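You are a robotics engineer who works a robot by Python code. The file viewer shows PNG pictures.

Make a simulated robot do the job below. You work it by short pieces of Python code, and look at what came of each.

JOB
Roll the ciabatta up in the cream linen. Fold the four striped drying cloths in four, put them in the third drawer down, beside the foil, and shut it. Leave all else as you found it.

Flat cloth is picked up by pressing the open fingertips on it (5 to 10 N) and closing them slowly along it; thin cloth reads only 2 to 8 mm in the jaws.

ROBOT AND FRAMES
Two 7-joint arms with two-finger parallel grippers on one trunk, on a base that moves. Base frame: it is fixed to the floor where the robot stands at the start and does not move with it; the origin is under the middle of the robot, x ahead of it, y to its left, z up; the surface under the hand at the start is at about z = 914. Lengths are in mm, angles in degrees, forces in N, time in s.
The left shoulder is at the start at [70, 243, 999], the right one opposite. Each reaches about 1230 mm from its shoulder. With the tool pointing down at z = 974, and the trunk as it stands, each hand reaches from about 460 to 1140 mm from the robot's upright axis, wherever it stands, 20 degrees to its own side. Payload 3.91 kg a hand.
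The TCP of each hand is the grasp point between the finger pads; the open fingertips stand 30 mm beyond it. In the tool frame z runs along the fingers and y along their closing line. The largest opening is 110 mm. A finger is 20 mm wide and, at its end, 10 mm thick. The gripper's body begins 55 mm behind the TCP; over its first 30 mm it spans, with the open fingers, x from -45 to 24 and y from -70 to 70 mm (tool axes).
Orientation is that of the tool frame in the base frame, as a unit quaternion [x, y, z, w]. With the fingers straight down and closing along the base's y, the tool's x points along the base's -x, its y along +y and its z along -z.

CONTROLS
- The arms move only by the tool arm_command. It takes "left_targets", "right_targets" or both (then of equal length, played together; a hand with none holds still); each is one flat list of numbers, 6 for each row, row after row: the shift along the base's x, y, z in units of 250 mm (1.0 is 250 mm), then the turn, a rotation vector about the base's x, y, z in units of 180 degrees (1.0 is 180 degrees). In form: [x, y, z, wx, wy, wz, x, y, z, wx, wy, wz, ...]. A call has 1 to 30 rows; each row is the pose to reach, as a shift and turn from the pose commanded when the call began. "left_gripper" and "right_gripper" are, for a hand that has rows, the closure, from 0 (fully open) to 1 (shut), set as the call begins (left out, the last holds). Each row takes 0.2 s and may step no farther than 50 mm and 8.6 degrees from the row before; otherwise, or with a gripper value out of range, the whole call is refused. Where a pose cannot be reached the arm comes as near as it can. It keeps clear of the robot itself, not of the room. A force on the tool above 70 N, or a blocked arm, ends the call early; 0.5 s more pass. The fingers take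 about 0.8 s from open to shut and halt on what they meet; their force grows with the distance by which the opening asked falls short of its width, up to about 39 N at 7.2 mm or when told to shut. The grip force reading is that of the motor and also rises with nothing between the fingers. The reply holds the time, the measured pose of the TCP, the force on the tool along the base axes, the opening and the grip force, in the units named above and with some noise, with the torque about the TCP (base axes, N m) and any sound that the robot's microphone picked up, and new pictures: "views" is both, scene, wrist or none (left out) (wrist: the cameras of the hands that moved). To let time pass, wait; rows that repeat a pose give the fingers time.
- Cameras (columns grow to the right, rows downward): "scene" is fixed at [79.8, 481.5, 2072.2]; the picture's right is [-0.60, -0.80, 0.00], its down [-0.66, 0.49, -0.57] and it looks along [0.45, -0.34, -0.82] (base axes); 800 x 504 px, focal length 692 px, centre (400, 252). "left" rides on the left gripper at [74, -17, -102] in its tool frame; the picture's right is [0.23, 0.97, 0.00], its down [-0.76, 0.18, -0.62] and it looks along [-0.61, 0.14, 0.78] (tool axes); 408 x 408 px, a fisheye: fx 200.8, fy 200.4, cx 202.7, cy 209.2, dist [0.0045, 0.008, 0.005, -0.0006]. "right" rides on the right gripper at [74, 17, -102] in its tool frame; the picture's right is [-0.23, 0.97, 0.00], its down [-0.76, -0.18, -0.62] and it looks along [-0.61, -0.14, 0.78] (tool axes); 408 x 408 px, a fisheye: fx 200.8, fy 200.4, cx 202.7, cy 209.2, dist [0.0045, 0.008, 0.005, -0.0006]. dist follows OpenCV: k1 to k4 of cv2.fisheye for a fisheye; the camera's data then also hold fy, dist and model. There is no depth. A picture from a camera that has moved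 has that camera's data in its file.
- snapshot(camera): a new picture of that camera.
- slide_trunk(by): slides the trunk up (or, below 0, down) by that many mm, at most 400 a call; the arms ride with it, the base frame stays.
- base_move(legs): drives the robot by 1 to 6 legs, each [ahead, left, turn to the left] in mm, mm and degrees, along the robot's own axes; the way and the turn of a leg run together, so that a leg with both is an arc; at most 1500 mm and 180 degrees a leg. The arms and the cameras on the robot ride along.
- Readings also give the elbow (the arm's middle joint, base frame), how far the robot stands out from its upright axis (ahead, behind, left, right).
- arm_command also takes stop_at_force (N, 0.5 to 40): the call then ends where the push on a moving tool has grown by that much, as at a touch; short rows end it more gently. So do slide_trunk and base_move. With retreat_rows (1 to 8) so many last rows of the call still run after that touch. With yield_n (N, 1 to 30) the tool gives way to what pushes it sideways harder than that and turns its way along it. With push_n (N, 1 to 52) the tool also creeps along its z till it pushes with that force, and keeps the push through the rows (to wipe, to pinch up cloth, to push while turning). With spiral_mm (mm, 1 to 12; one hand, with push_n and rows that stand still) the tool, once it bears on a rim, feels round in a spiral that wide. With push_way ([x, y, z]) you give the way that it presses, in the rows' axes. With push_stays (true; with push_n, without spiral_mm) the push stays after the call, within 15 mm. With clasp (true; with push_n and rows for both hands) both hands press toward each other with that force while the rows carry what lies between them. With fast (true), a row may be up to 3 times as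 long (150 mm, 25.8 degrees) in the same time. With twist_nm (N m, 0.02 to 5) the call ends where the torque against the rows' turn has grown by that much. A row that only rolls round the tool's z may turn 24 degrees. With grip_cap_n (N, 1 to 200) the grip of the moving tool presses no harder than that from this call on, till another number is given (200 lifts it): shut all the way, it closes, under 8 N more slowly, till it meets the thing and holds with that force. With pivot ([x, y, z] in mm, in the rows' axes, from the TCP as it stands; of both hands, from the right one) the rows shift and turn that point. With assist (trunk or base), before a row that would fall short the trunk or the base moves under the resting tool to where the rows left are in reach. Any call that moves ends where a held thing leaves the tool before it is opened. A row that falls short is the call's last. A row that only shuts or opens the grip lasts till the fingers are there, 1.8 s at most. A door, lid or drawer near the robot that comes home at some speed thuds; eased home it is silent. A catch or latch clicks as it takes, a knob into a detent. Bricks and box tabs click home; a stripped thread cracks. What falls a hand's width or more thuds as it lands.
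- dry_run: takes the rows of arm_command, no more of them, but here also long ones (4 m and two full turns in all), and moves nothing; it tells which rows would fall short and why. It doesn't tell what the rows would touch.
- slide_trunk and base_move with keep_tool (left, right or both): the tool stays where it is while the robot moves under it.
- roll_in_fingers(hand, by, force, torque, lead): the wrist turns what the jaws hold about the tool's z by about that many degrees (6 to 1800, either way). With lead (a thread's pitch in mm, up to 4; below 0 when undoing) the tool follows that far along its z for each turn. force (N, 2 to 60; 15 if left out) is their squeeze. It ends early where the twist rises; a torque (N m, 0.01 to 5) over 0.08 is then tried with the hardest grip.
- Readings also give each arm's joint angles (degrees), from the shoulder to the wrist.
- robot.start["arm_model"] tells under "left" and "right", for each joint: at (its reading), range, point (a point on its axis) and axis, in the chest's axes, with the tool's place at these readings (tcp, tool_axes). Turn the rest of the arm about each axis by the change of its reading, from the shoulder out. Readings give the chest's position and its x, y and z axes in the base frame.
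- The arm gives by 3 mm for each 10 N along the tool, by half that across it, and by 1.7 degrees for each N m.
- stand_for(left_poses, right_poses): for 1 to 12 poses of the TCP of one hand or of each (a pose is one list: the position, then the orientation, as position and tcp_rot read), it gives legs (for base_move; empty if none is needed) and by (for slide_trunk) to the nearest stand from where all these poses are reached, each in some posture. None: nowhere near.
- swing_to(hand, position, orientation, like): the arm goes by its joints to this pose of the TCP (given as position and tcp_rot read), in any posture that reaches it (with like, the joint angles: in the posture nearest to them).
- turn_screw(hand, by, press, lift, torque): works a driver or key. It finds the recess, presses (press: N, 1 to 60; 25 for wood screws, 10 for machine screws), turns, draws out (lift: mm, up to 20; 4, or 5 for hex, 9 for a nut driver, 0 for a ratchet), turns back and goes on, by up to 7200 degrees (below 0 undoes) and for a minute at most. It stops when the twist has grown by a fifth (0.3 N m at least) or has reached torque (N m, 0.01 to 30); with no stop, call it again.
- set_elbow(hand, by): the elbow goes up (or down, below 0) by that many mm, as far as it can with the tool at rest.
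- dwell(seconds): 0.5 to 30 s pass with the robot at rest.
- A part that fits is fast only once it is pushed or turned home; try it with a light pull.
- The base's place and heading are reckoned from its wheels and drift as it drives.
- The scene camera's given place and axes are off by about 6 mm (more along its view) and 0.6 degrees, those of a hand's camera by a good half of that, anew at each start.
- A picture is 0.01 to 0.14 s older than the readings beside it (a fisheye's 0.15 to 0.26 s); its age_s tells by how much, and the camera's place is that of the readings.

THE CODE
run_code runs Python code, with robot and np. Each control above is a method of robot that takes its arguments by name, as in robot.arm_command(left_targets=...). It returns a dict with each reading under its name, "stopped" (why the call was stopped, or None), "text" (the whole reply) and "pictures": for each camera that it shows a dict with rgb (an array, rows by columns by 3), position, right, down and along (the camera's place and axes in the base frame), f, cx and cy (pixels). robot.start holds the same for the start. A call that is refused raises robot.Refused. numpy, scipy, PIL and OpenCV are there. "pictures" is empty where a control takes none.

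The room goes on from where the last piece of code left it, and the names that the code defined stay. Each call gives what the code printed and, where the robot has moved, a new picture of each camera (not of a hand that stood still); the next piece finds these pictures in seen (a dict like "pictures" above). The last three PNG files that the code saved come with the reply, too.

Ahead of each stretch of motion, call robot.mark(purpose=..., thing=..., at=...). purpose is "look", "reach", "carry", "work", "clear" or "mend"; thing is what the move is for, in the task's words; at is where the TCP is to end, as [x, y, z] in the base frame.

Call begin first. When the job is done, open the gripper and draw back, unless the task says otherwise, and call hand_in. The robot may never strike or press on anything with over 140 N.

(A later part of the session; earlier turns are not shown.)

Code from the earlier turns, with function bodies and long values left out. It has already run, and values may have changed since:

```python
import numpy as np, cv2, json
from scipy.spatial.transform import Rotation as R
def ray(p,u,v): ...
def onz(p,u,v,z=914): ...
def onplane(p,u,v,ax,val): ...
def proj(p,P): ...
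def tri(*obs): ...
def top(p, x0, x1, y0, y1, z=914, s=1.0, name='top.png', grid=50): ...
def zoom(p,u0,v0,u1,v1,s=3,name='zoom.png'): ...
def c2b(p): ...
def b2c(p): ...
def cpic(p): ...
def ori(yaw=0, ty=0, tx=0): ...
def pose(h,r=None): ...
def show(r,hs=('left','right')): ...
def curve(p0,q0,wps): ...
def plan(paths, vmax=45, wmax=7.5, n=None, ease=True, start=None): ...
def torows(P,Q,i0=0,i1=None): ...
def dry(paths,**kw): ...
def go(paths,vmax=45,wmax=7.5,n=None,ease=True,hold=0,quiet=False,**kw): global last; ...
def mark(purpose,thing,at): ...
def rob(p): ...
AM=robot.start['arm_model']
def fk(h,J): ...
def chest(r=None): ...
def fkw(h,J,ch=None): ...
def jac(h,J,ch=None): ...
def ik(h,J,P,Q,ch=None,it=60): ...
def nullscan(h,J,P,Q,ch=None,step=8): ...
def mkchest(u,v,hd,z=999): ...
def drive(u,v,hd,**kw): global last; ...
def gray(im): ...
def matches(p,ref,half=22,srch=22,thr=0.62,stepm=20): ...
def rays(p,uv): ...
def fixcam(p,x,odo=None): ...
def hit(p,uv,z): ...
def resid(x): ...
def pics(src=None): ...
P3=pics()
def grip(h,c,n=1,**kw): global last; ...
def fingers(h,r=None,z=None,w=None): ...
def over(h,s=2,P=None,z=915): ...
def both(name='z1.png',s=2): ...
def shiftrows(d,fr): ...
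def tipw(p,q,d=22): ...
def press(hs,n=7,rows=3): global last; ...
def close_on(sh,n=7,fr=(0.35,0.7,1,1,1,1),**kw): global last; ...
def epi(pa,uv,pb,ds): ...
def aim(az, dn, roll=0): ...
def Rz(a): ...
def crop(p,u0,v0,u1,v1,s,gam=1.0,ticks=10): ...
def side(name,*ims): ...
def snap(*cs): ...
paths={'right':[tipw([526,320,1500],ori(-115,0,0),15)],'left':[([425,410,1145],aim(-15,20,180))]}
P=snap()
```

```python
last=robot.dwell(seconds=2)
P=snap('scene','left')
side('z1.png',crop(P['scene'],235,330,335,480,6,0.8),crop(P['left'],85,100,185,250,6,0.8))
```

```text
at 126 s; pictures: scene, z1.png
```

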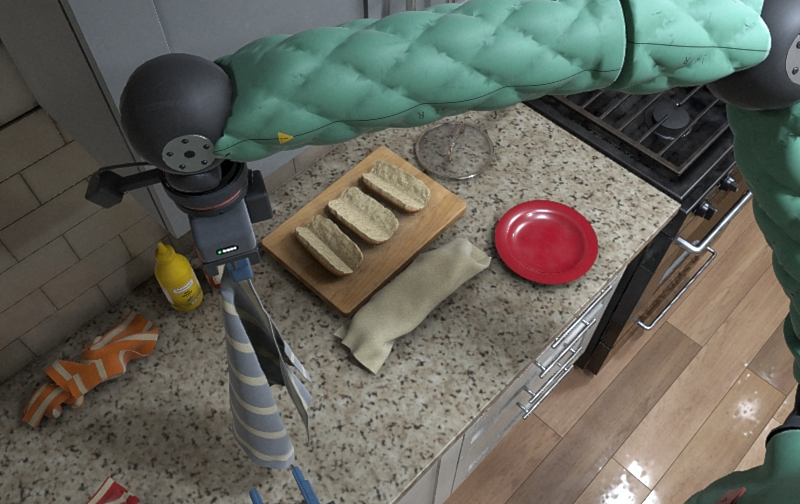

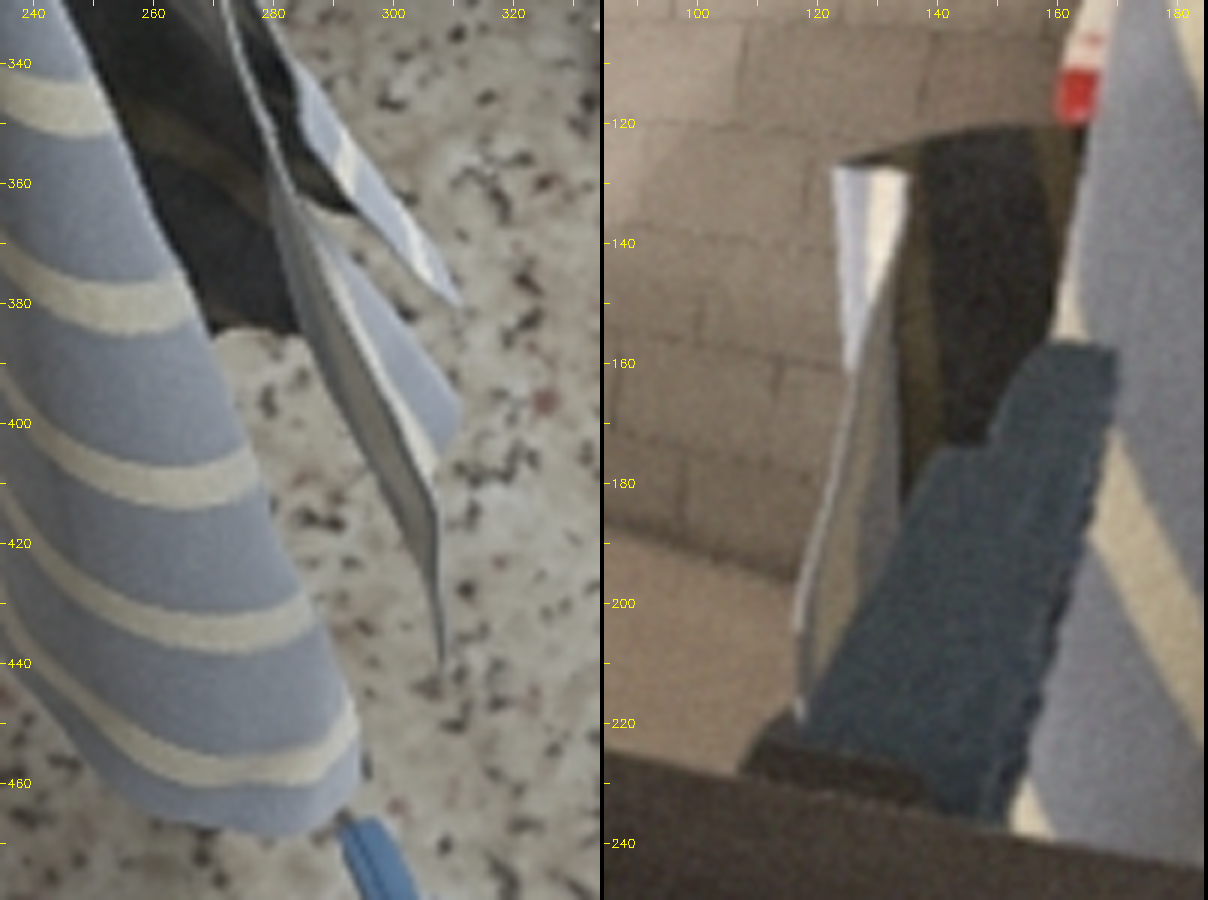

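```python
pin=pose('right')[0]+pose('right')[1].apply([0,0,15])
for nm,s,l in [('a',(308,441),(135,128)),('b',(307,406),(135,128)),('c',(311,398),(123,127)),('d',(311,380),(123,127)),('e',(308,441),(117,205)),('f',(290,463),(190,47)),('g',(272,385),(163,120))]:
    X,e=tri((P['scene'],*s),(P['left'],*l)); print(nm,X,e,round(np.linalg.norm(X-pin)))
o,d=ray(P['scene'],308,441)
for t in range(860,1101,20):
    X=o+d*t; print(np.round(X),round(np.linalg.norm(X-pin)),np.round(proj(P['left'],X),1))
zoom(P['left'],0,0,408,408,2,'z2.png')
```

```text
a [ 474.7  330.8 1107.4] [0.1, 0.1] 397
b [ 518.4  300.7 1105.7] [3.9, 3.9] 396
c [ 521.7  285.6 1106.3] [0.4, 0.4] 396
d [ 544.9  268.2 1105.4] [2.1, 2.1] 399
e [ 451.4  339.  1173.6] [1.6, 1.6] 336
f [ 498.9  357.4 1013. ] [1.7, 1.7] 490
g [ 586.8  309.4 1086. ] [0.8, 0.8] 419
[ 420.  354. 1268.] 257 [114.1 312.7]
[ 427.  351. 1249.] 272 [114.2 294. ]
[ 433.  349. 1231.] 287 [114.7 273.7]
[ 439.  346. 1212.] 303 [115.9 252.1]
[ 446.  343. 1193.] 319 [117.9 229.4]
[ 452.  340. 1174.] 335 [120.5 206.3]
[ 458.  338. 1156.] 352 [123.9 183.2]
[ 465.  335. 1137.] 369 [127.8 160.7]
[ 471.  332. 1118.] 387 [132.2 139.4]
[ 477.  329. 1099.] 404 [136.8 119.5]
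[ 484.  327. 1080.] 422 [141.6 101.3]
[ 490.  324. 1062.] 440 [146.3  84.9]
[ 496.  321. 1043.] 459 [150.9  70. ]
at 126 s; pictures: z2.png
```

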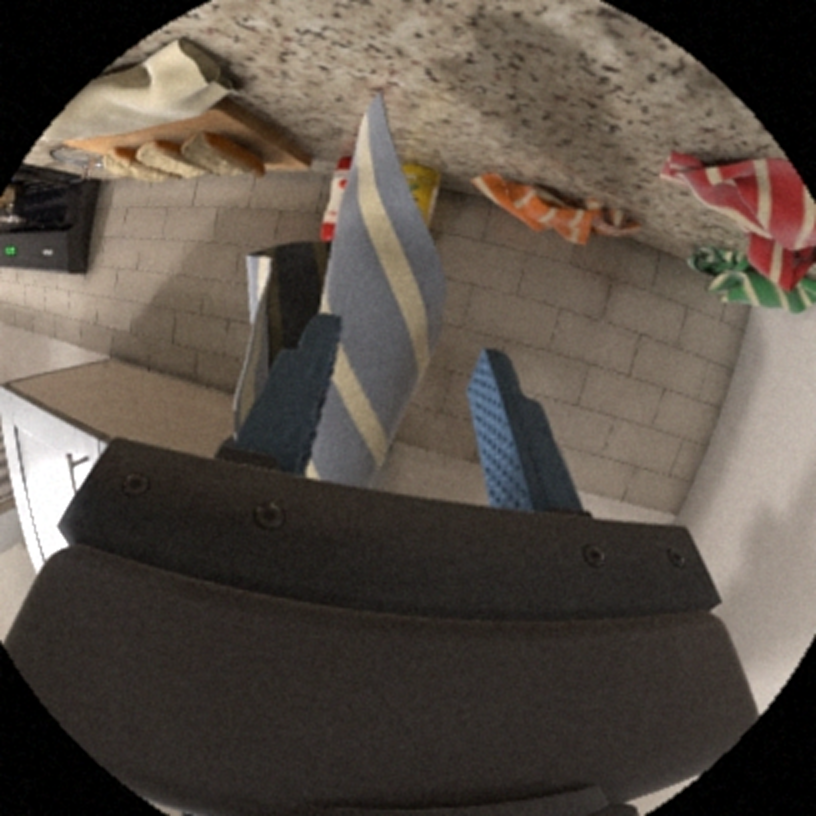

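```python
D=np.array([474.7,330.8,1107.4]); qg=aim(-32,20,180)
T=D+qg.apply([-4,0,-10])
paths={'left':[(T+qg.apply([0,0,-50]),qg)]}
mark('reach','blue striped cloth',T)
go(paths,vmax=18,wmax=6,left_gripper=0.7)
P=snap('scene','left')
side('z1.png',crop(P['scene'],255,370,355,500,6,0.8),crop(P['left'],150,100,260,230,6,0.8))
print(proj(P['left'],D),proj(P['scene'],D))
```

```text
left [ 427.5  360.1 1131.9] z [ 0.8  -0.5  -0.34] y [ 0.53  0.85 -0.  ] F [ 1.6 -1.6  1.1] w 32.1 g 0.1 elb [ -58.  826. 1239.] J [  98.   80. -103.  142.   35.  -26.   56.]
t 127.9 stopped None base [-141.   35.] 8.4 chest z 1228.9
   left joints allow a turn about the tool's z of: [250.0, -120.0]
[201.07956605 155.16861236] [307.90180431 440.97395013]
at 129 s; pictures: scene, left, z1.png
```

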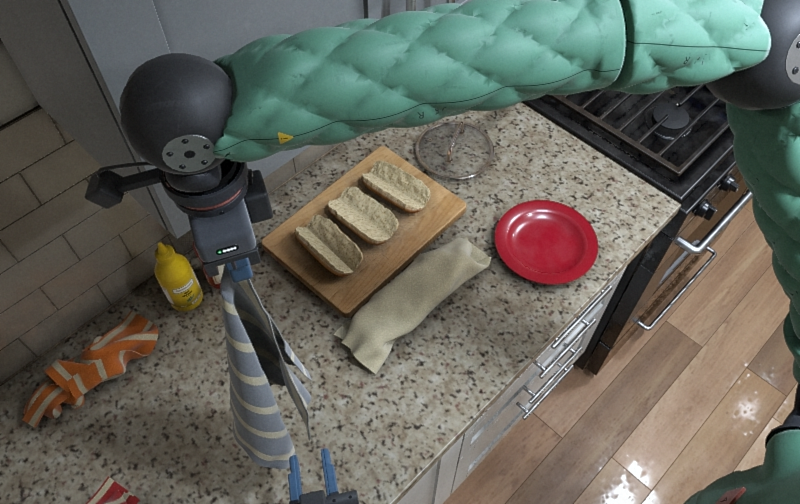

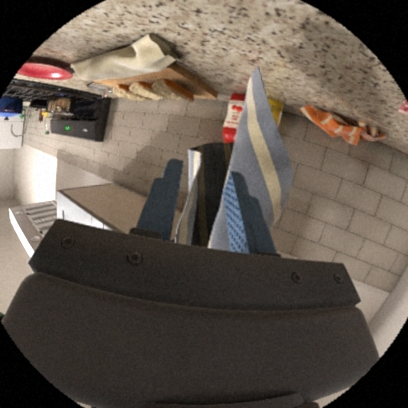

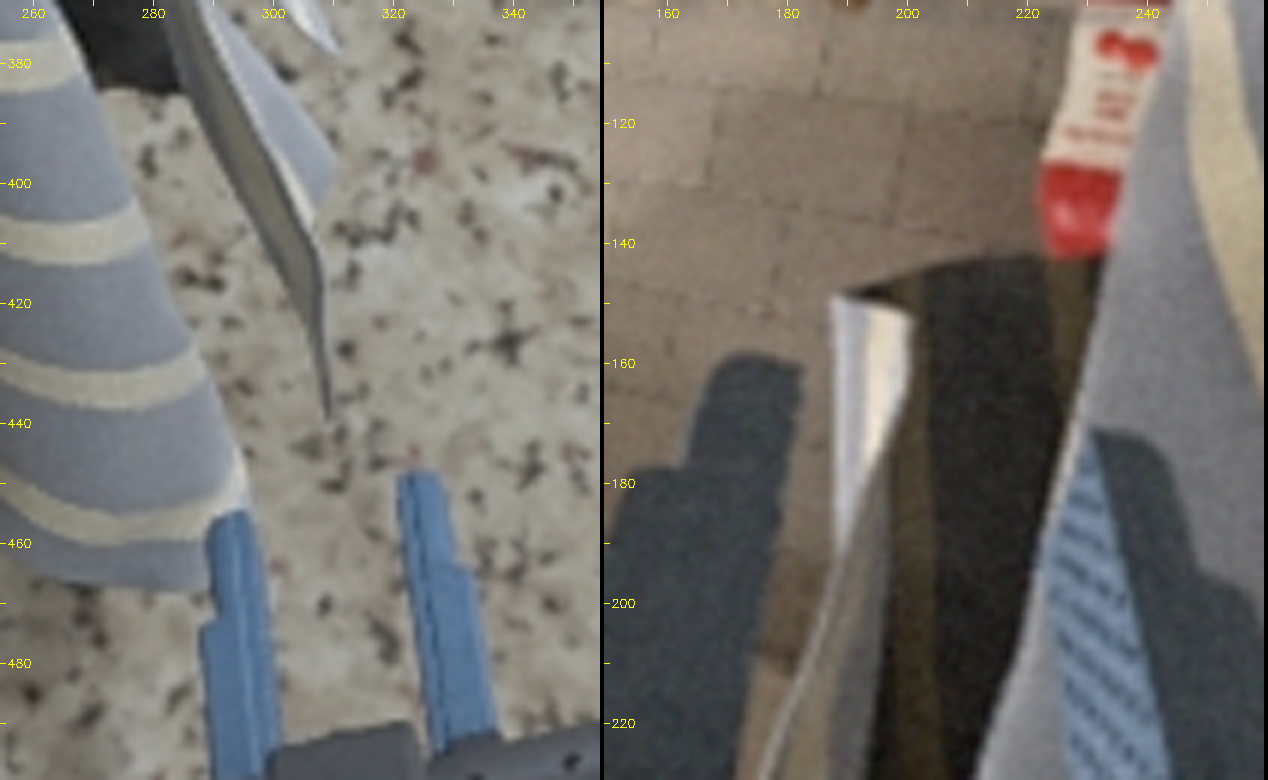

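```python
D,e=tri((P['left'],201,152),(P['scene'],309.5,440)); print(D,e)
T=D+qg.apply([-4,0,-10])
go({'left':[(T,qg)]},vmax=15,quiet=True)
grip('left',1,grip_cap_n=200)
def sim(h,wps,J=None,**kw):
    out=plan({h:wps},**kw)[h]; J=np.array(last[h+'_joint angles'] if J is None else J,float); rg=np.array(AM[h]['range']); res=[]
    for p,q in zip(*out):
        J,e=ik(h,J,p,q); res.append(np.r_[J,fkw(h,J)[2][3],e])
    res=np.array(res)
    for r in res[::max(1,len(res)//8)].tolist()+[res[-1].tolist()]: print(np.round(r[:7]),np.round(r[7:10]),round(r[10],3))
sim('right',[([500,250,1420],ori(-190,0,12)),([470,170,1330],ori(-270,0,25)),([765,170,990],ori(-270,0,25)),([420,170,945],ori(-270,-40,25))])
print()
sim('left',[([440,450,1230],Rz(-60)*ori(0,-40)),([470,555,1330],ori(-90,0,0)),([765,555,990],ori(-90,0,0)),([420,555,945],ori(-90,-40,0))])
```

```text
[ 475.5  328.6 1104.8] [0.9, 0.9]
left [ 468.4  332.5 1111.3] z [ 0.8  -0.49 -0.35] y [0.53 0.85 0.  ] F [ 1.5 -1.5  1.4] w 1.7 g 39.2 elb [   8.  815. 1240.] J [  96.   73. -103.  139.   27.  -28.   64.]
t 131.2 stopped None base [-141.   35.] 8.4 chest z 1229.0
   left joints allow a turn about the tool's z of: [270.0, -200.0]
[ 146.   -0. -122.   70.  -28.   91.   -4.] [ 271. -107. 1671.] 0.0
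[ 151.    3. -129.   80.  -20.   80.   25.] [ 245. -141. 1692.] 0.0
[ 157.    4. -138.   92.  -11.   66.   53.] [ 199. -163. 1719.] 0.0
[ 162.    4. -146.  101.    1.   57.   78.] [ 160. -176. 1736.] 0.0
[ 166.    3. -153.  110.   15.   49.  100.] [ 124. -178. 1749.] 0.0
[ 157.    1. -157.  110.   20.   38.  104.] [ 207. -150. 1714.] 0.0
[ 128.    0. -162.   86.   16.   37.   96.] [ 405. -112. 1537.] 0.0
[ 125.    0. -161.   94.   17.   13.   94.] [ 419. -109. 1516.] 0.0
[ 130.   -6. -149.  132.   23.  -49.  101.] [ 380.  -51. 1551.] 0.0
[ 130.   -7. -148.  134.   24.  -53.  102.] [ 376.  -37. 1549.] 0.0

[  95.   73. -103.  138.   27.  -28.   64.] [  13.  820. 1236.] 0.0
[ 122.   78. -116.  131.  102.  -37.   -7.] [ -48.  827. 1291.] 0.0
[ 128.   74. -112.  119.  121.  -69.  -32.] [ -31.  819. 1326.] 0.0
[ 132.   67. -111.  108.  118.  -93.  -49.] [  10.  799. 1379.] 0.0
[ 131.   61. -113.  102.  111.  -99.  -59.] [  56.  776. 1409.] 0.0
[ 118.   52. -116.   90.  107.  -87.  -64.] [ 159.  738. 1383.] 0.0
[ 104.   40. -117.   70.  106.  -77.  -72.] [ 271.  671. 1315.] 0.0
[ 102.   44. -118.   78.   99.  -64.  -67.] [ 246.  698. 1297.] 0.0
[ 107.   63. -124.  109.   70.  -49.  -44.] [  86.  795. 1286.] 0.0
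[ 107.   84. -126.  131.   44.  -47.  -33.] [ -94.  833. 1231.] 0.0
at 131 s; pictures: scene, left
```

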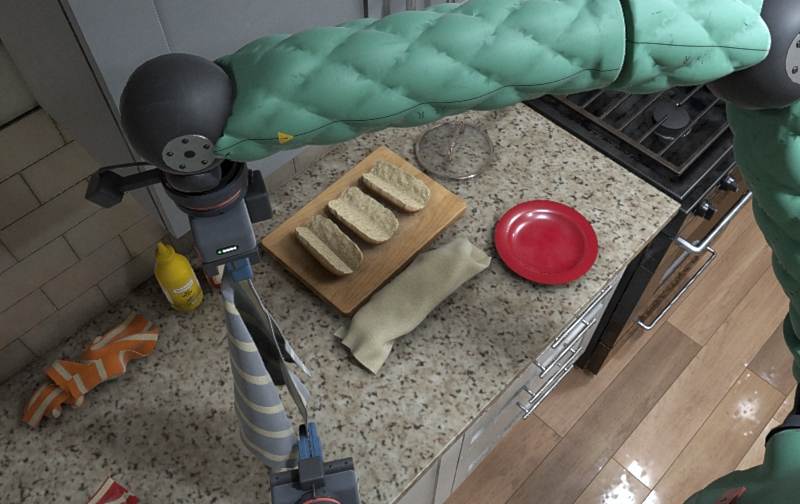

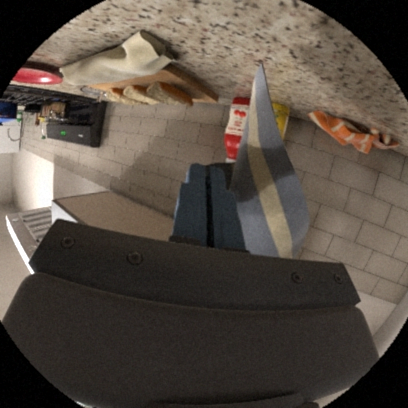

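```python
paths={'right':[tipw([500,255,1420],ori(-190,0,10),18),tipw([460,172,1335],ori(-270,0,20),18)],
       'left':[tipw([440,445,1215],Rz(-60)*ori(0,-40),18),tipw([460,548,1335],ori(-90,0,-10),18)]}
dry(paths)
mark('work','blue striped cloth',paths['left'][-1][0])
go(paths,vmax=25,wmax=7)
```

```text
dry 21 every row is in reach
right [ 460.3  165.6 1352.1] z [-0.    0.34 -0.94] y [-1.    0.    0.01] F [-0.3  1.  -0.1] w 1.9 g 38.6 elb [ 243. -340. 1672.] J [ 153.   23. -129.  112.  -28.   53.  153.]
left [ 460.3  551.3 1353.2] z [-0.   -0.18 -0.98] y [ 1.  0. -0.] F [ 0.3 -0.7  0.2] w 1.7 g 38.9 elb [  19.  786. 1399.] J [ 134.   65. -110.  103.  121. -100.  -58.]
t 138.0 stopped None base [-141.   35.] 8.4 chest z 1228.5
   left joints allow a turn about the tool's z of: [110.0, -240.0] | right joints allow a turn about the tool's z of: [40.0, -360.0]
at 138 s; pictures: scene, right, left
```

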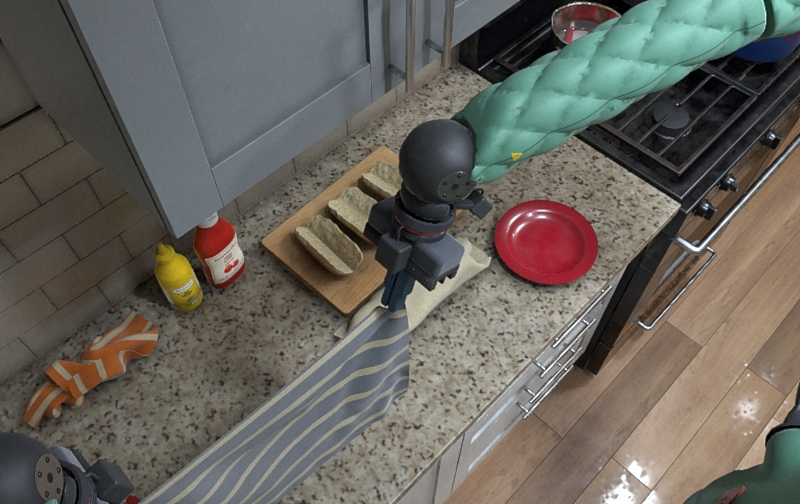

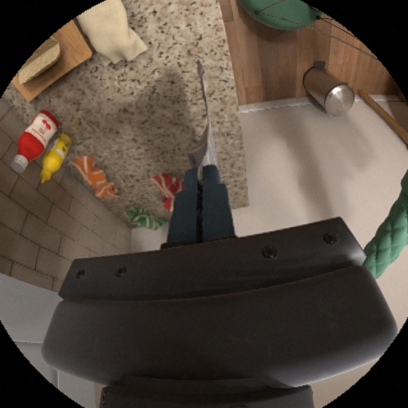

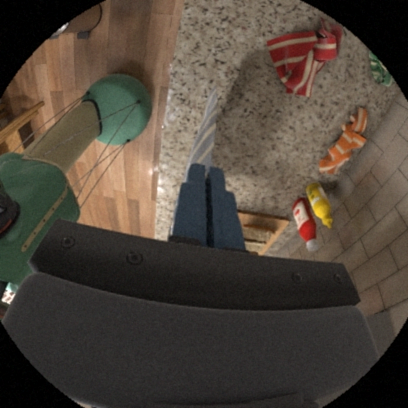

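```python
P=pics()
side('z1.png',crop(P['scene'],330,280,430,430,5,0.9),crop(P['right'],170,45,240,195,5,0.9),crop(P['left'],170,70,240,190,5,0.9))
print(tri((P['scene'],409,390),(P['right'],199,60)))
print([onplane(P['left'],217,89,2,z) for z in (980,1000,1020)])
```

```text
(array([ 440.4,  161.7, 1068.8]), [0.9, 0.9])
[array([481.3, 527.3, 980. ]), array([ 479.8,  532.1, 1000. ]), array([ 478.4,  536.9, 1020. ])]
at 138 s; pictures: z1.png
```

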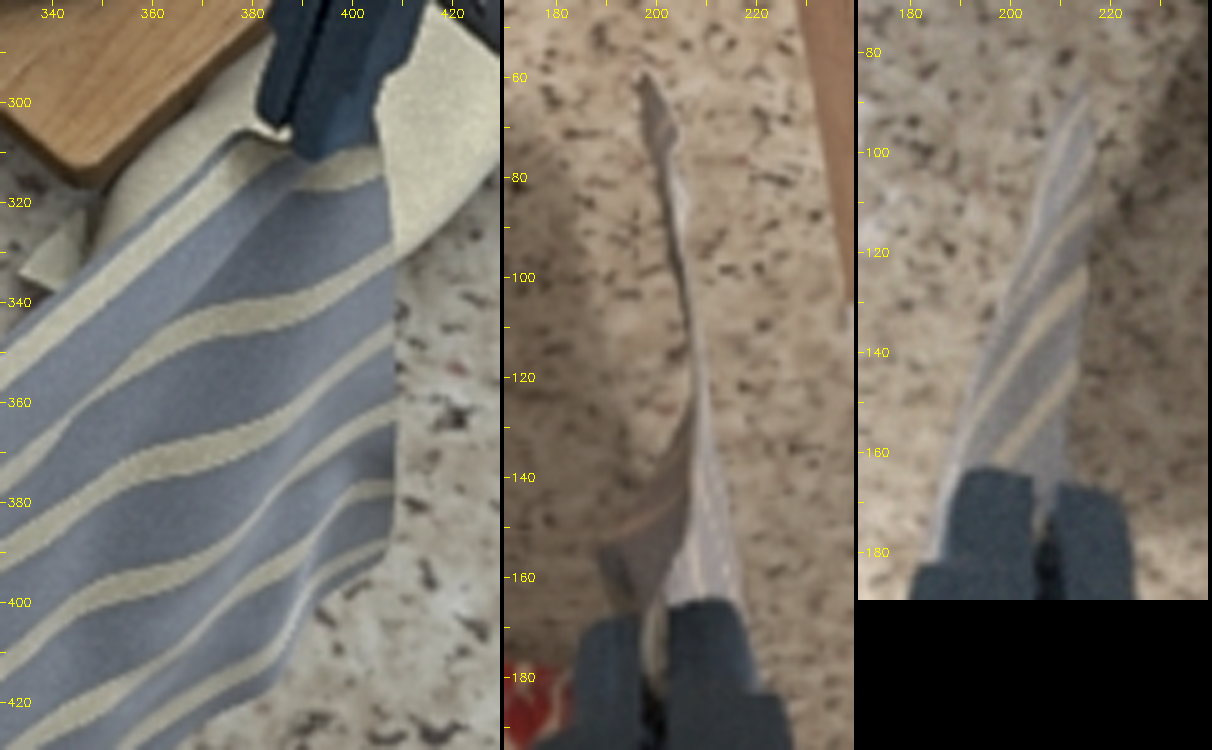

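```python
def two(pts,vl,vr,ql,qr,d=18):
    Ry=lambda t:R.from_euler('y',t,degrees=True)
    return {'left':[tipw([u,vl,z],Ry(t)*ql,d) for u,z,t in pts],'right':[tipw([u,vr,z],Ry(t)*qr,d) for u,z,t in pts]}
ql=ori(-90,0,-10);qr=ori(-270,0,20)
paths=two([(400,1215,0),(420,1160,0),(520,1065,5),(600,1005,12),(665,980,15)],557,181,ql,qr)
dry(paths)
mark('work','blue striped cloth',paths['left'][-1][0])
go(paths,vmax=25)
P=pics(last['pictures']) if last['pictures'] else None
```

```text
dry 13 every row is in reach
left [670.3 560.  996.5] z [-0.25 -0.17 -0.95] y [ 0.97  0.   -0.26] F [ 0.4 -0.5  0.8] w 1.7 g 39.0 elb [ 234.  701. 1314.] J [ 104.   45. -119.   76.  118.  -85.  -73.]
right [669.9 174.6 995.6] z [-0.23  0.34 -0.91] y [-0.97 -0.    0.25] F [-0.1  0.3  0. ] w 1.9 g 39.2 elb [ 469. -269. 1417.] J [ 114.   19. -132.   89.  -36.   51.  139.]
t 144.5 stopped None base [-141.   35.] 8.4 chest z 1229.4
   left joints allow a turn about the tool's z of: [100.0, -250.0] | right joints allow a turn about the tool's z of: [50.0, -330.0]
at 145 s; pictures: scene, right, left
```

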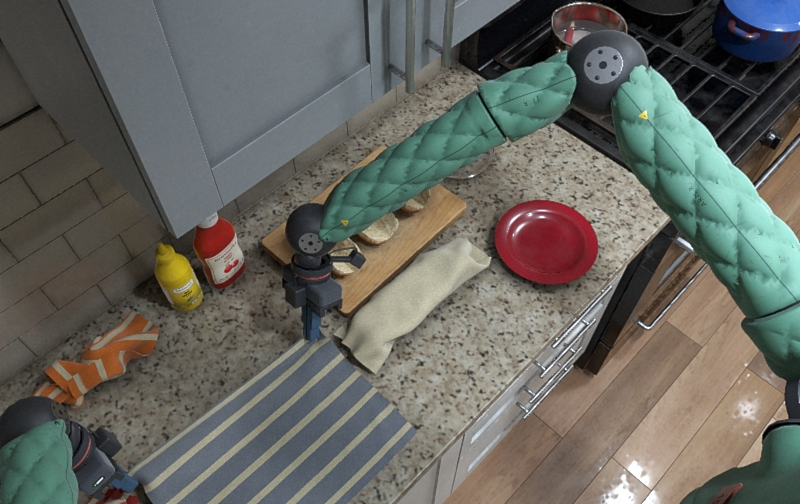

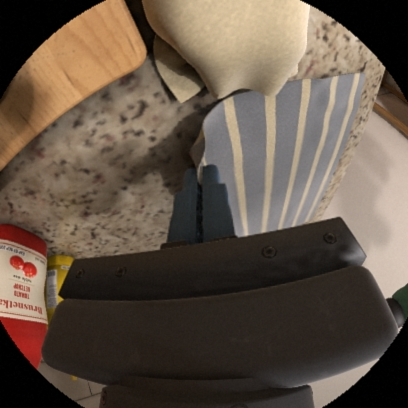

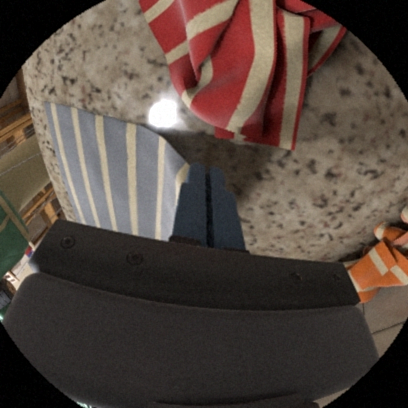

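```python
P=pics()
a=top(P['left'],350,700,380,620,z=916,s=2,name=None);b=top(P['scene'],350,700,120,480,z=916,s=2,name=None);c=top(P['right'],350,700,120,330,z=916,s=2,name=None)
side('z1.png',a,b,c)
print(onz(P['left'],46,102,916),onz(P['right'],366,72,916),onz(P['scene'],416.5,429.5,916))
```

```text
[423.5 552.2 916. ] [417.1 158.  916. ] [423.5 156.3 916. ]
at 145 s; pictures: z1.png
```

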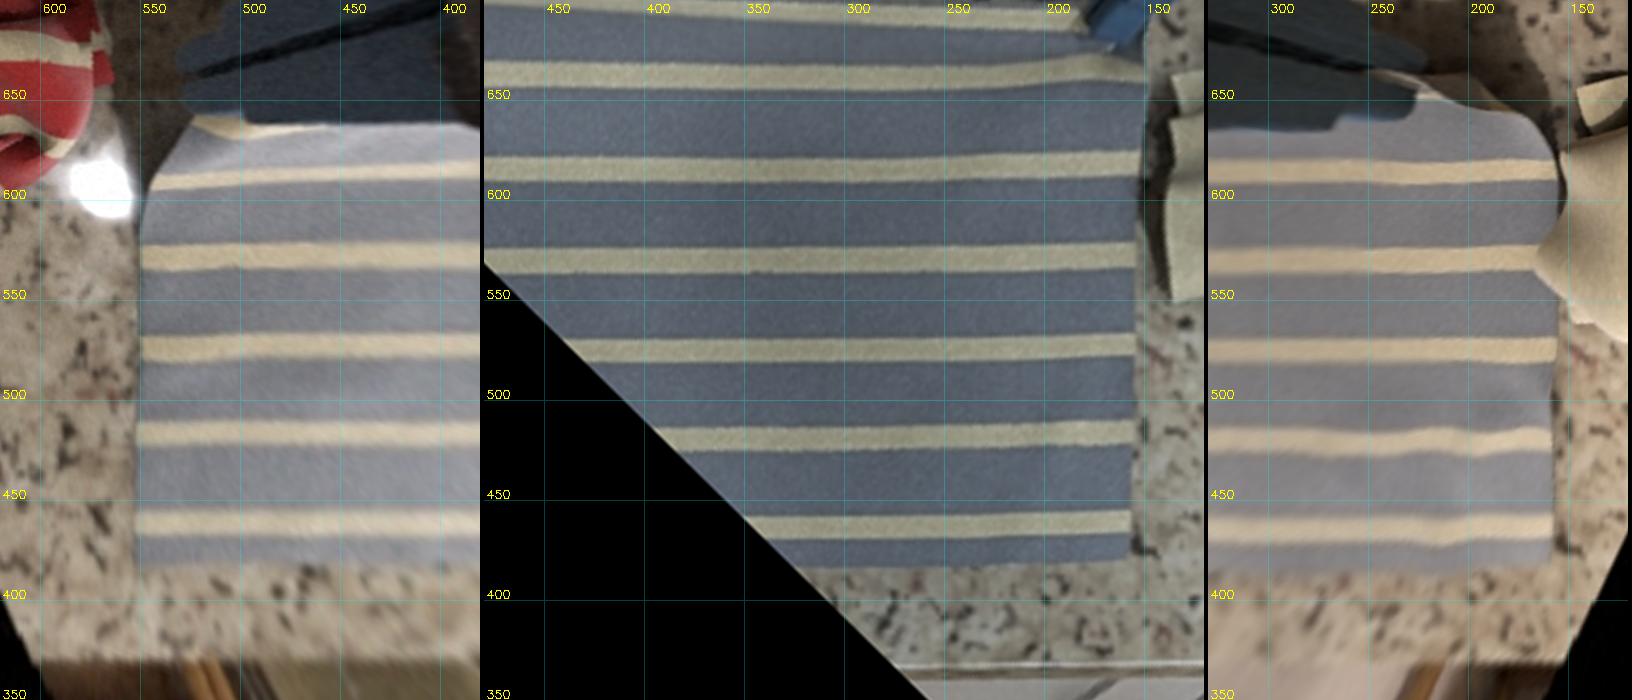

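```python
paths={'left':[],'right':[]}
for (u,z,t),dv in zip([(620,1025,5),(560,1038,-8),(490,1015,-24),(447,972,-36),(433,945,-40)],(-4,-8,-11,-11,-11)):
    w=two([(u,z,t)],557+dv,181+dv,ql,qr)
    for h in w: paths[h]+=w[h]
dry(paths)
mark('work','blue striped cloth',paths['left'][-1][0])
go(paths,vmax=22,wmax=5)
```

```text
dry 9 every row is in reach
left [ 516.9  551.1 1046.7] z [ 0.27 -0.17 -0.95] y [0.96 0.   0.28] F [0.5 0.  0.5] w 1.7 g 39.0 elb [  17.  809. 1304.] J [ 115.   71. -120.  114.   95.  -62.  -59.]
right [ 528.9  168.  1057.5] z [ 0.26  0.35 -0.9 ] y [-0.96  0.   -0.28] F [0.2 0.6 0.2] w 1.9 g 39.2 elb [ 434. -348. 1007.] J [  61.   27.  -57.  120. -121.   96.  172.]
t 150.2 stopped stopped in row 10 (right hand): the arm was blocked (forearm on something outside); the commanded pose is now the measured one base [-141.   35.] 8.4 chest z 1230.1
   left joints allow a turn about the tool's z of: [110.0, -230.0] | right joints allow a turn about the tool's z of: [10.0, -360.0] | the right forearm leant on something, up to 172 N | hardest press of base, trunk or arm so far: 158 N | stops so far: 1 | stopped in row 10 (right hand): the arm was blocked (forearm on something outside); the commanded pose is now the measured one
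at 151 s; hardest press of base, trunk or arm so far: 158 N; pictures: scene, right, left
```

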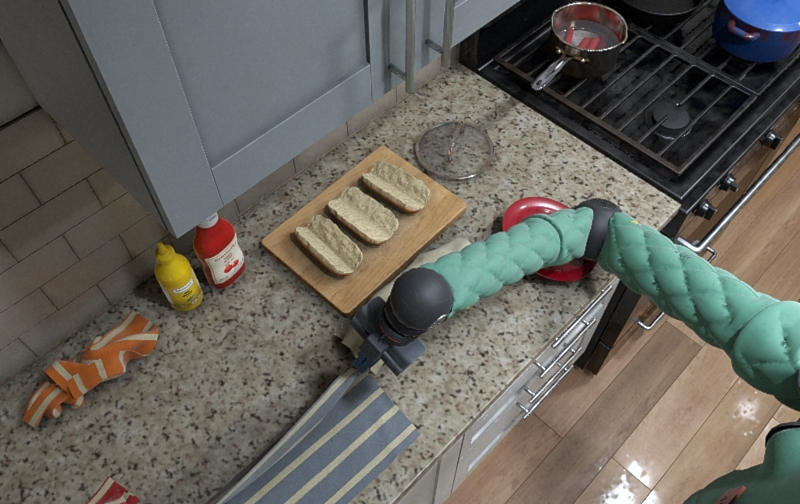

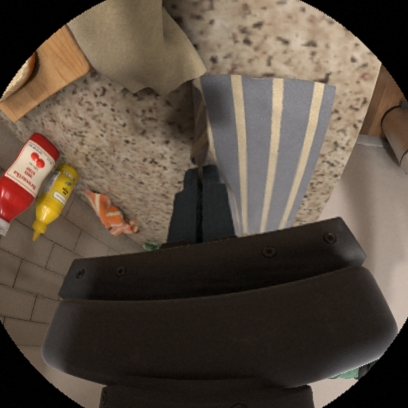

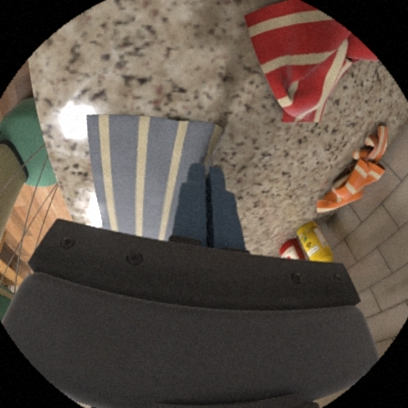

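```python
print(last['text'])
JR=last['right_joint angles']
print(np.round(fkw('right',JR)[2]))
for o in nullscan('right',JR,*pose('right'),step=12): print(*o)
P=pics()
side('z1.png',crop(P3['scene'],480,170,630,300,5),crop(P['scene'],480,170,630,300,5))
```

```text
time: 150.2
left_position: [431.9, 619.9, 1046.7]
left_tcp_rot: [0.654, 0.739, 0.05, 0.156]
left_ft_force: [0.5, 0.1, 0.5]
left_moment: [-0.02, 0.12, 0.0]
left_width: 1.7
left_grip_force: 39.0
left_joint angles: [115.3, 70.6, -119.7, 113.6, 94.8, -62.5, -59.3]
left_elbow: [-100.0, 803.0, 1304.0]
right_position: [499.1, 242.6, 1057.5]
right_tcp_rot: [0.753, -0.619, -0.042, -0.22]
right_ft_force: [0.1, 0.6, 0.2]
right_moment: [-0.06, 0.06, -0.02]
right_width: 1.9
right_grip_force: 39.2
right_joint angles: [60.7, 27.3, -56.6, 120.4, -120.6, 96.5, 172.3]
right_elbow: [480.0, -282.0, 1007.0]
left joints allow a turn about the tool's z of: [110.0, -230.0]
right joints allow a turn about the tool's z of: [10.0, -360.0]
the right forearm leant on something, up to 172 N
trunk travel left (down, up): [-676.0, 264.0]
robot x, y, heading: [-144.7, 14.5, 16.7]
stands out: [770.0, 270.0, 840.0, 550.0]
chest position: [-134.9, 22.1, 1230.1]
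chest axes: [[0.9579, 0.287, -0.008], [-0.287, 0.9579, -0.0036], [0.0066, 0.0057, 1.0]]
hardest press of base, trunk or arm so far: 158 N
stops so far: 1
stopped in row 10 (right hand): the arm was blocked (forearm on something outside); the commanded pose is now the measured one
[[ -48. -104. 1231.]
 [ -35. -190. 1232.]
 [ 100. -245. 1162.]
 [ 434. -344. 1009.]
 [ 470. -199. 1076.]
 [ 470.  101. 1235.]
 [ 485.  120. 1186.]]
[  86.   35.  -86.  119. -109.   73.  182.] [ 465. -398. 1202.] False
[  79.   34.  -78.  119. -111.   79.  180.] [ 461. -393. 1152.] False
[  73.   33.  -71.  119. -114.   85.  177.] [ 455. -382. 1103.] False
[  66.   30.  -64.  119. -117.   90.  175.] [ 446. -366. 1054.] False
[  60.   27.  -57.  119. -121.   96.  171.] [ 433. -345. 1006.] True
[  55.   24.  -50.  119. -124.  101.  168.] [ 417. -317.  961.] True
[  50.   19.  -44.  119. -129.  107.  164.] [ 398. -284.  920.] True
[  46.   15.  -39.  119. -134.  112.  159.] [ 377. -247.  884.] True
[  42.   10.  -34.  119. -139.  116.  154.] [ 354. -206.  854.] False
at 151 s; hardest press of base, trunk or arm so far: 158 N; pictures: z1.png
```

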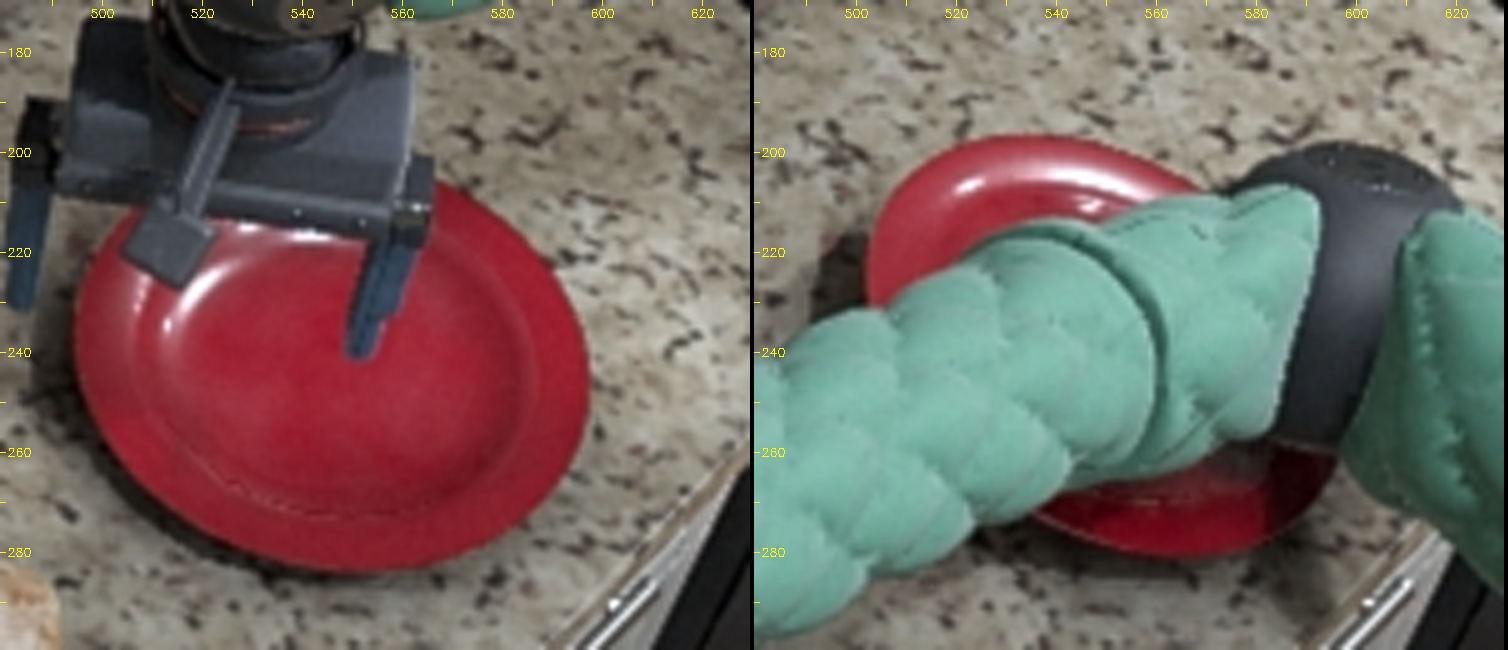

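```python
mark('mend','right elbow off the red plate',pose('right')[0]+[0,0,35])
last=robot.slide_trunk(by=35); show(last)
p,q=pose('right')
go({'right':[(p,q*R.from_euler('z',-45,degrees=True))]},wmax=6)
```

```text
left [ 517.2  550.7 1081.7] z [ 0.27 -0.17 -0.95] y [ 0.96 -0.    0.28] F [ 0.5 -0.1  0.3] w 1.7 g 39.0 elb [  16.  809. 1339.] J [ 116.   71. -120.  114.   95.  -62.  -59.]
right [ 529.5  167.9 1092.8] z [ 0.26  0.35 -0.9 ] y [-0.96  0.   -0.28] F [ 0.1 -0.  -0.2] w 1.9 g 38.8 elb [ 435. -347. 1043.] J [  61.   27.  -57.  120. -120.   97.  172.]
t 152.4 stopped None base [-141.   35.] 8.4 chest z 1264.8
   the right forearm leant on something, up to 17 N | hardest press of base, trunk or arm so far: 158 N | stops so far: 1
right [ 527.3  167.9 1093.5] z [ 0.26  0.35 -0.9 ] y [-0.61 -0.66 -0.43] F [-0.  -0.1 -0.1] w 1.9 g 38.5 elb [ 447. -368. 1086.] J [  66.   30.  -63.  121. -117.   92.  131.]
t 155.8 stopped None base [-141.   35.] 8.4 chest z 1264.9
   right joints allow a turn about the tool's z of: [60.0, -310.0] | hardest press of base, trunk or arm so far: 158 N | stops so far: 1
at 156 s; hardest press of base, trunk or arm so far: 158 N; pictures: scene, right, left
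```

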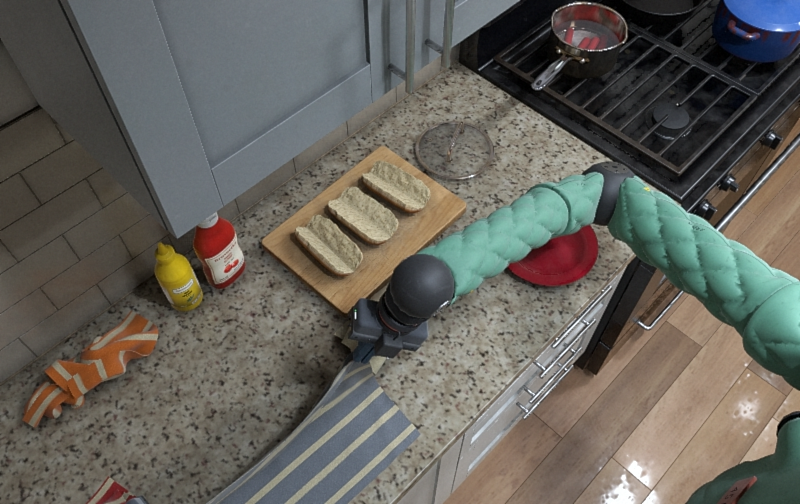

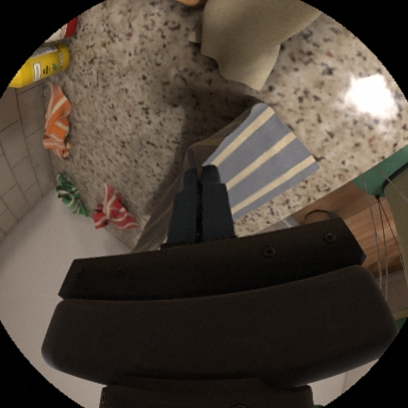

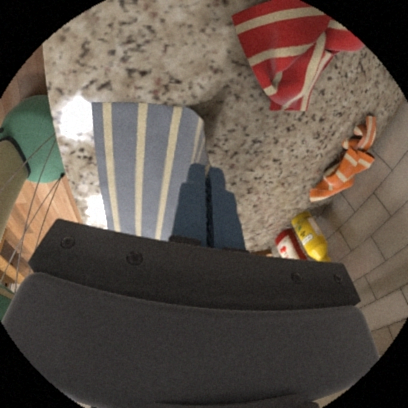

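```python
last=robot.set_elbow(hand='right',by=220); show(last,['right'])
Ry=lambda t:R.from_euler('y',t,degrees=True)
roll=lambda a:R.from_euler('z',a,degrees=True)
for t,tx,ro in ((-35,20,-45),(-35,5,-45),(-30,0,-45)):
    print(t,tx,ro)
    for o in nullscan('right',last['right_joint angles'],*tipw([433,170,945],Ry(t)*ori(-270,0,tx)*roll(ro),18),step=20): print(*o)
```

```text
right [ 527.   167.2 1092.8] z [ 0.26  0.35 -0.9 ] y [-0.61 -0.67 -0.43] F [ 0.   0.  -0.1] w 1.9 g 39.0 elb [ 464. -403. 1301.] J [  95.   35.  -95.  121. -106.   67.  140.]
t 158.2 stopped None base [-141.   35.] 8.4 chest z 1264.9
   hardest press of base, trunk or arm so far: 158 N | stops so far: 1
-35 20 -45
[ 122.    5. -143.  133. -152.   50.  206.] [ 440. -144. 1526.] False
[ 115.   13. -136.  133. -149.   56.  193.] [ 471. -217. 1464.] False
[ 106.   21. -128.  133. -147.   63.  181.] [ 488. -281. 1386.] False
[  96.   27. -118.  133. -147.   69.  171.] [ 489. -331. 1300.] True
[  85.   31. -107.  133. -147.   75.  161.] [ 477. -365. 1212.] True
[  73.   33.  -95.  133. -149.   81.  151.] [ 453. -384. 1125.] True
[  61.   33.  -84.  133. -152.   86.  142.] [ 419. -388. 1042.] True
[  50.   31.  -72.  133. -155.   91.  132.] [ 375. -378.  963.] True
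[  39.   26.  -61.  133. -160.   95.  122.] [ 321. -353.  890.] True
[  29.   20.  -52.  133. -165.   99.  111.] [ 258. -312.  826.] False
-35 5 -45
[ 127.   -6. -144.  130. -130.   50.  202.] [ 395.  -48. 1567.] False
[ 120.    3. -137.  130. -129.   60.  192.] [ 447. -125. 1510.] False
[ 111.   12. -129.  130. -130.   70.  183.] [ 482. -195. 1434.] False
[ 101.   18. -120.  130. -133.   79.  174.] [ 499. -251. 1346.] False
[  90.   23. -110.  130. -136.   88.  166.] [ 499. -292. 1254.] True
[  79.   26.  -99.  130. -141.   95.  157.] [ 484. -317. 1163.] True
[  67.   26.  -88.  130. -146.  102.  148.] [ 455. -327. 1075.] True
[  56.   25.  -78.  130. -153.  107.  139.] [ 416. -323.  994.] True
[  46.   22.  -68.  130. -160.  111.  128.] [ 367. -306.  920.] True
[  36.   18.  -59.  130. -169.  114.  117.] [ 310. -277.  856.] False
-30 0 -45
[ 129.   -7. -143.  127. -118.   45.  193.] [ 383.  -37. 1578.] False
[ 121.    2. -137.  127. -118.   57.  185.] [ 439. -115. 1522.] False
[ 112.   10. -128.  127. -120.   68.  178.] [ 478. -183. 1447.] False
[ 102.   17. -119.  127. -123.   79.  172.] [ 499. -238. 1360.] True
[  91.   21. -109.  127. -127.   88.  165.] [ 502. -278. 1268.] True
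[  80.   24.  -99.  127. -132.   97.  157.] [ 489. -302. 1176.] True
[  69.   25.  -88.  127. -138.  105.  149.] [ 464. -311. 1088.] True
[  58.   23.  -78.  127. -146.  111.  141.] [ 428. -306. 1006.] True
[  48.   20.  -68.  127. -154.  117.  131.] [ 382. -289.  932.] False
at 158 s; hardest press of base, trunk or arm so far: 158 N; pictures: scene
```

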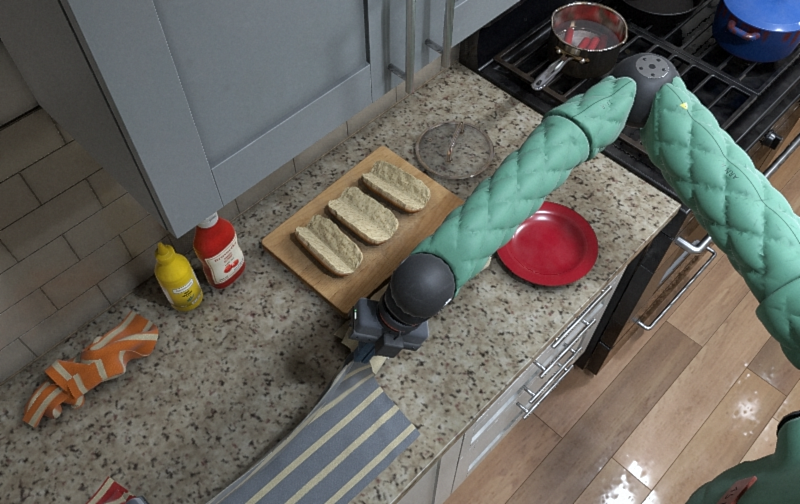

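```python
def swivel(h,J,ch=None):
    p,Rm,pts,axs=fkw(h,J,ch); s,e,w=pts[1],pts[3],pts[5]; n=(w-s)/np.linalg.norm(w-s)
    up=np.array([0,0,1.])-n*n[2]; up/=np.linalg.norm(up); out=np.cross(up,n)*(1 if h=='left' else -1)
    d=e-s; return np.degrees(np.arctan2(d@up,d@out))
def ik_sw(h,J,P,Q,sw,ch=None):
    J,e=ik(h,J,P,Q,ch)
    for i in range(12):
        A=jac(h,J,ch)[0]; nv=np.linalg.svd(A)[2][-1]; s0=swivel(h,J,ch)
        if abs(s0-sw)<0.5: break
        g=(swivel(h,J+nv*0.5,ch)-s0)/0.5
        if abs(g)<0.02: break
        J,e=ik(h,J+nv*np.clip((sw-s0)/g,-15,15),P,Q,ch)
    return J,e
def check(paths,sws=None,ch=None,start=None,J0=None,**kw):
    out=plan(paths,start=start,**kw); good=True; ends={}
    for h,(Ps,Qs) in out.items():
        Js=(J0 or {}).get(h,last[h+'_joint angles']); s0=swivel(h,Js,ch); rg=np.array(AM[h]['range'])
        for sw in (sws or (s0,)):
            J=np.array(Js,float); res=[]
            for i,(p,q) in enumerate(zip(Ps,Qs)):
                J,e=ik_sw(h,J,p,q,s0+(sw-s0)*min(1,i/4),ch); pts=fkw(h,J,ch)[2]; res.append(np.r_[J,pts[3],pts[5],e])
            r=np.array(res); mg=np.minimum(r[:,:7]-rg[:,0],rg[:,1]-r[:,:7]).min(0)
            flag=[f'J{i+1}' for i in range(7) if mg[i]<(15 if i in(4,6) else 4)]+(['sing'] if np.abs(r[:,5]).min()<20 else [])+(['far'] if r[:,-1].max()>0.01 else [])
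            if h=='left' and r[:,8].max()>838: flag.append('WALL')
            if ((r[:,10]>620)&(r[:,11]<385)&(r[:,12]>1335)).any(): flag.append('CAB')
            if ((r[:,7]>270)&(r[:,9]<1080)).any(): flag.append('LOW')
            print(h,'sw',round(sw),'end',np.round(r[-1,:7]),'J6',np.round([r[:,5].min(),r[:,5].max()]),'J7',np.round([r[:,6].min(),r[:,6].max()]),'elb vmax',round(r[:,8].max()),'zmin',round(r[:,9].min()),flag)
            good&=not flag
        ends[h]=r[-1,:7]
    return good
print(swivel('left',last['left_joint angles']),swivel('right',last['right_joint angles']),[swivel(h,robot.start[h+'_joint angles'],chest(robot.start)) for h in('left','right')])
paths={'left':[tipw([485,546,1020],Ry(-24)*ql,18),tipw([447,546,972],Ry(-34)*ql,18),tipw([433,546,945],Ry(-36)*ql,18)],
       'right':[tipw([485,170,1020],ori(-195,-20,18),18),tipw([447,170,972],ori(-180,-25,16),18),tipw([428,170,945],ori(-180,-25,16),18)]}
check(paths,sws=(5,20,40))
```

```text
9.611911913770388 4.473955010235497 [np.float64(10.601729595604837), np.float64(9.550436844519655)]
left sw 5 end [ 45.  84. -62. 127.  61. -44. -51.] J6 [-63. -44.] J7 [-60. -51.] elb vmax 831 zmin 1215 []
left sw 20 end [ 133.   78. -158.  127.   58.  -32.  -40.] J6 [-63. -32.] J7 [-60. -40.] elb vmax 827 zmin 1323 ['J3']
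left sw 40 end [ 144.   62. -178.  127.   39.  -18.  -11.] J6 [-63. -18.] J7 [-60. -11.] elb vmax 812 zmin 1332 ['J3', 'sing']
right sw 5 end [  86.   30. -104.  131. -133.   77.  121.] J6 [67. 77.] J7 [119. 139.] elb vmax -353 zmin 1221 []
right sw 20 end [  99.   25. -118.  131. -131.   66.  131.] J6 [58. 67.] J7 [128. 139.] elb vmax -313 zmin 1298 []
right sw 40 end [ 115.   15. -133.  131. -132.   52.  145.] J6 [41. 67.] J7 [139. 145.] elb vmax -227 zmin 1298 []
at 158 s; hardest press of base, trunk or arm so far: 158 N; pictures: none, as the robot has not moved
```

```python
mark('work','blue striped cloth',paths['left'][-1][0])
go({h:w[:2] for h,w in paths.items()},vmax=22,wmax=6)
assert last['right_elbow'][2]>1150 and b2c(last['left_elbow'])[1]<840
go({h:w[2:] for h,w in paths.items()},vmax=12,wmax=6)
```

```text
left [436.5 548.9 987.5] z [ 0.55 -0.18 -0.82] y [ 0.83 -0.    0.56] F [ 0.7 -0.4  0.5] w 1.7 g 38.9 elb [ -91.  828. 1273.] J [ 108.   84. -124.  127.   67.  -43.  -50.]
right [439.6 166.6 988.5] z [ 0.42  0.26 -0.87] y [ 0.   -0.96 -0.28] F [-0.1  0.3 -0.1] w 1.9 g 39.6 elb [ 483. -350. 1294.] J [  95.   29. -109.  130. -129.   72.  123.]
t 161.2 stopped None base [-141.   35.] 8.4 chest z 1263.3
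   left joints allow a turn about the tool's z of: [120.0, -220.0] | right joints allow a turn about the tool's z of: [100.0, -330.0] | hardest press of base, trunk or arm so far: 158 N | stops so far: 1
left [423.  549.2 959.1] z [ 0.58 -0.17 -0.79] y [ 0.81 -0.    0.59] F [ 0.6 -0.4  0.4] w 1.7 g 38.7 elb [-102.  827. 1268.] J [ 105.   85. -125.  128.   59.  -39.  -46.]
right [420.6 165.3 960.5] z [ 0.42  0.25 -0.87] y [-0.   -0.96 -0.27] F [0.1 0.4 0.2] w 1.9 g 39.2 elb [ 487. -340. 1275.] J [  92.   28. -111.  131. -133.   73.  126.]
t 162.5 stopped None base [-141.   35.] 8.4 chest z 1267.2
   left joints allow a turn about the tool's z of: [130.0, -220.0] | right joints allow a turn about the tool's z of: [100.0, -340.0] | hardest press of base, trunk or arm so far: 158 N | stops so far: 1
at 163 s; hardest press of base, trunk or arm so far: 158 N; pictures: scene, right, left
```

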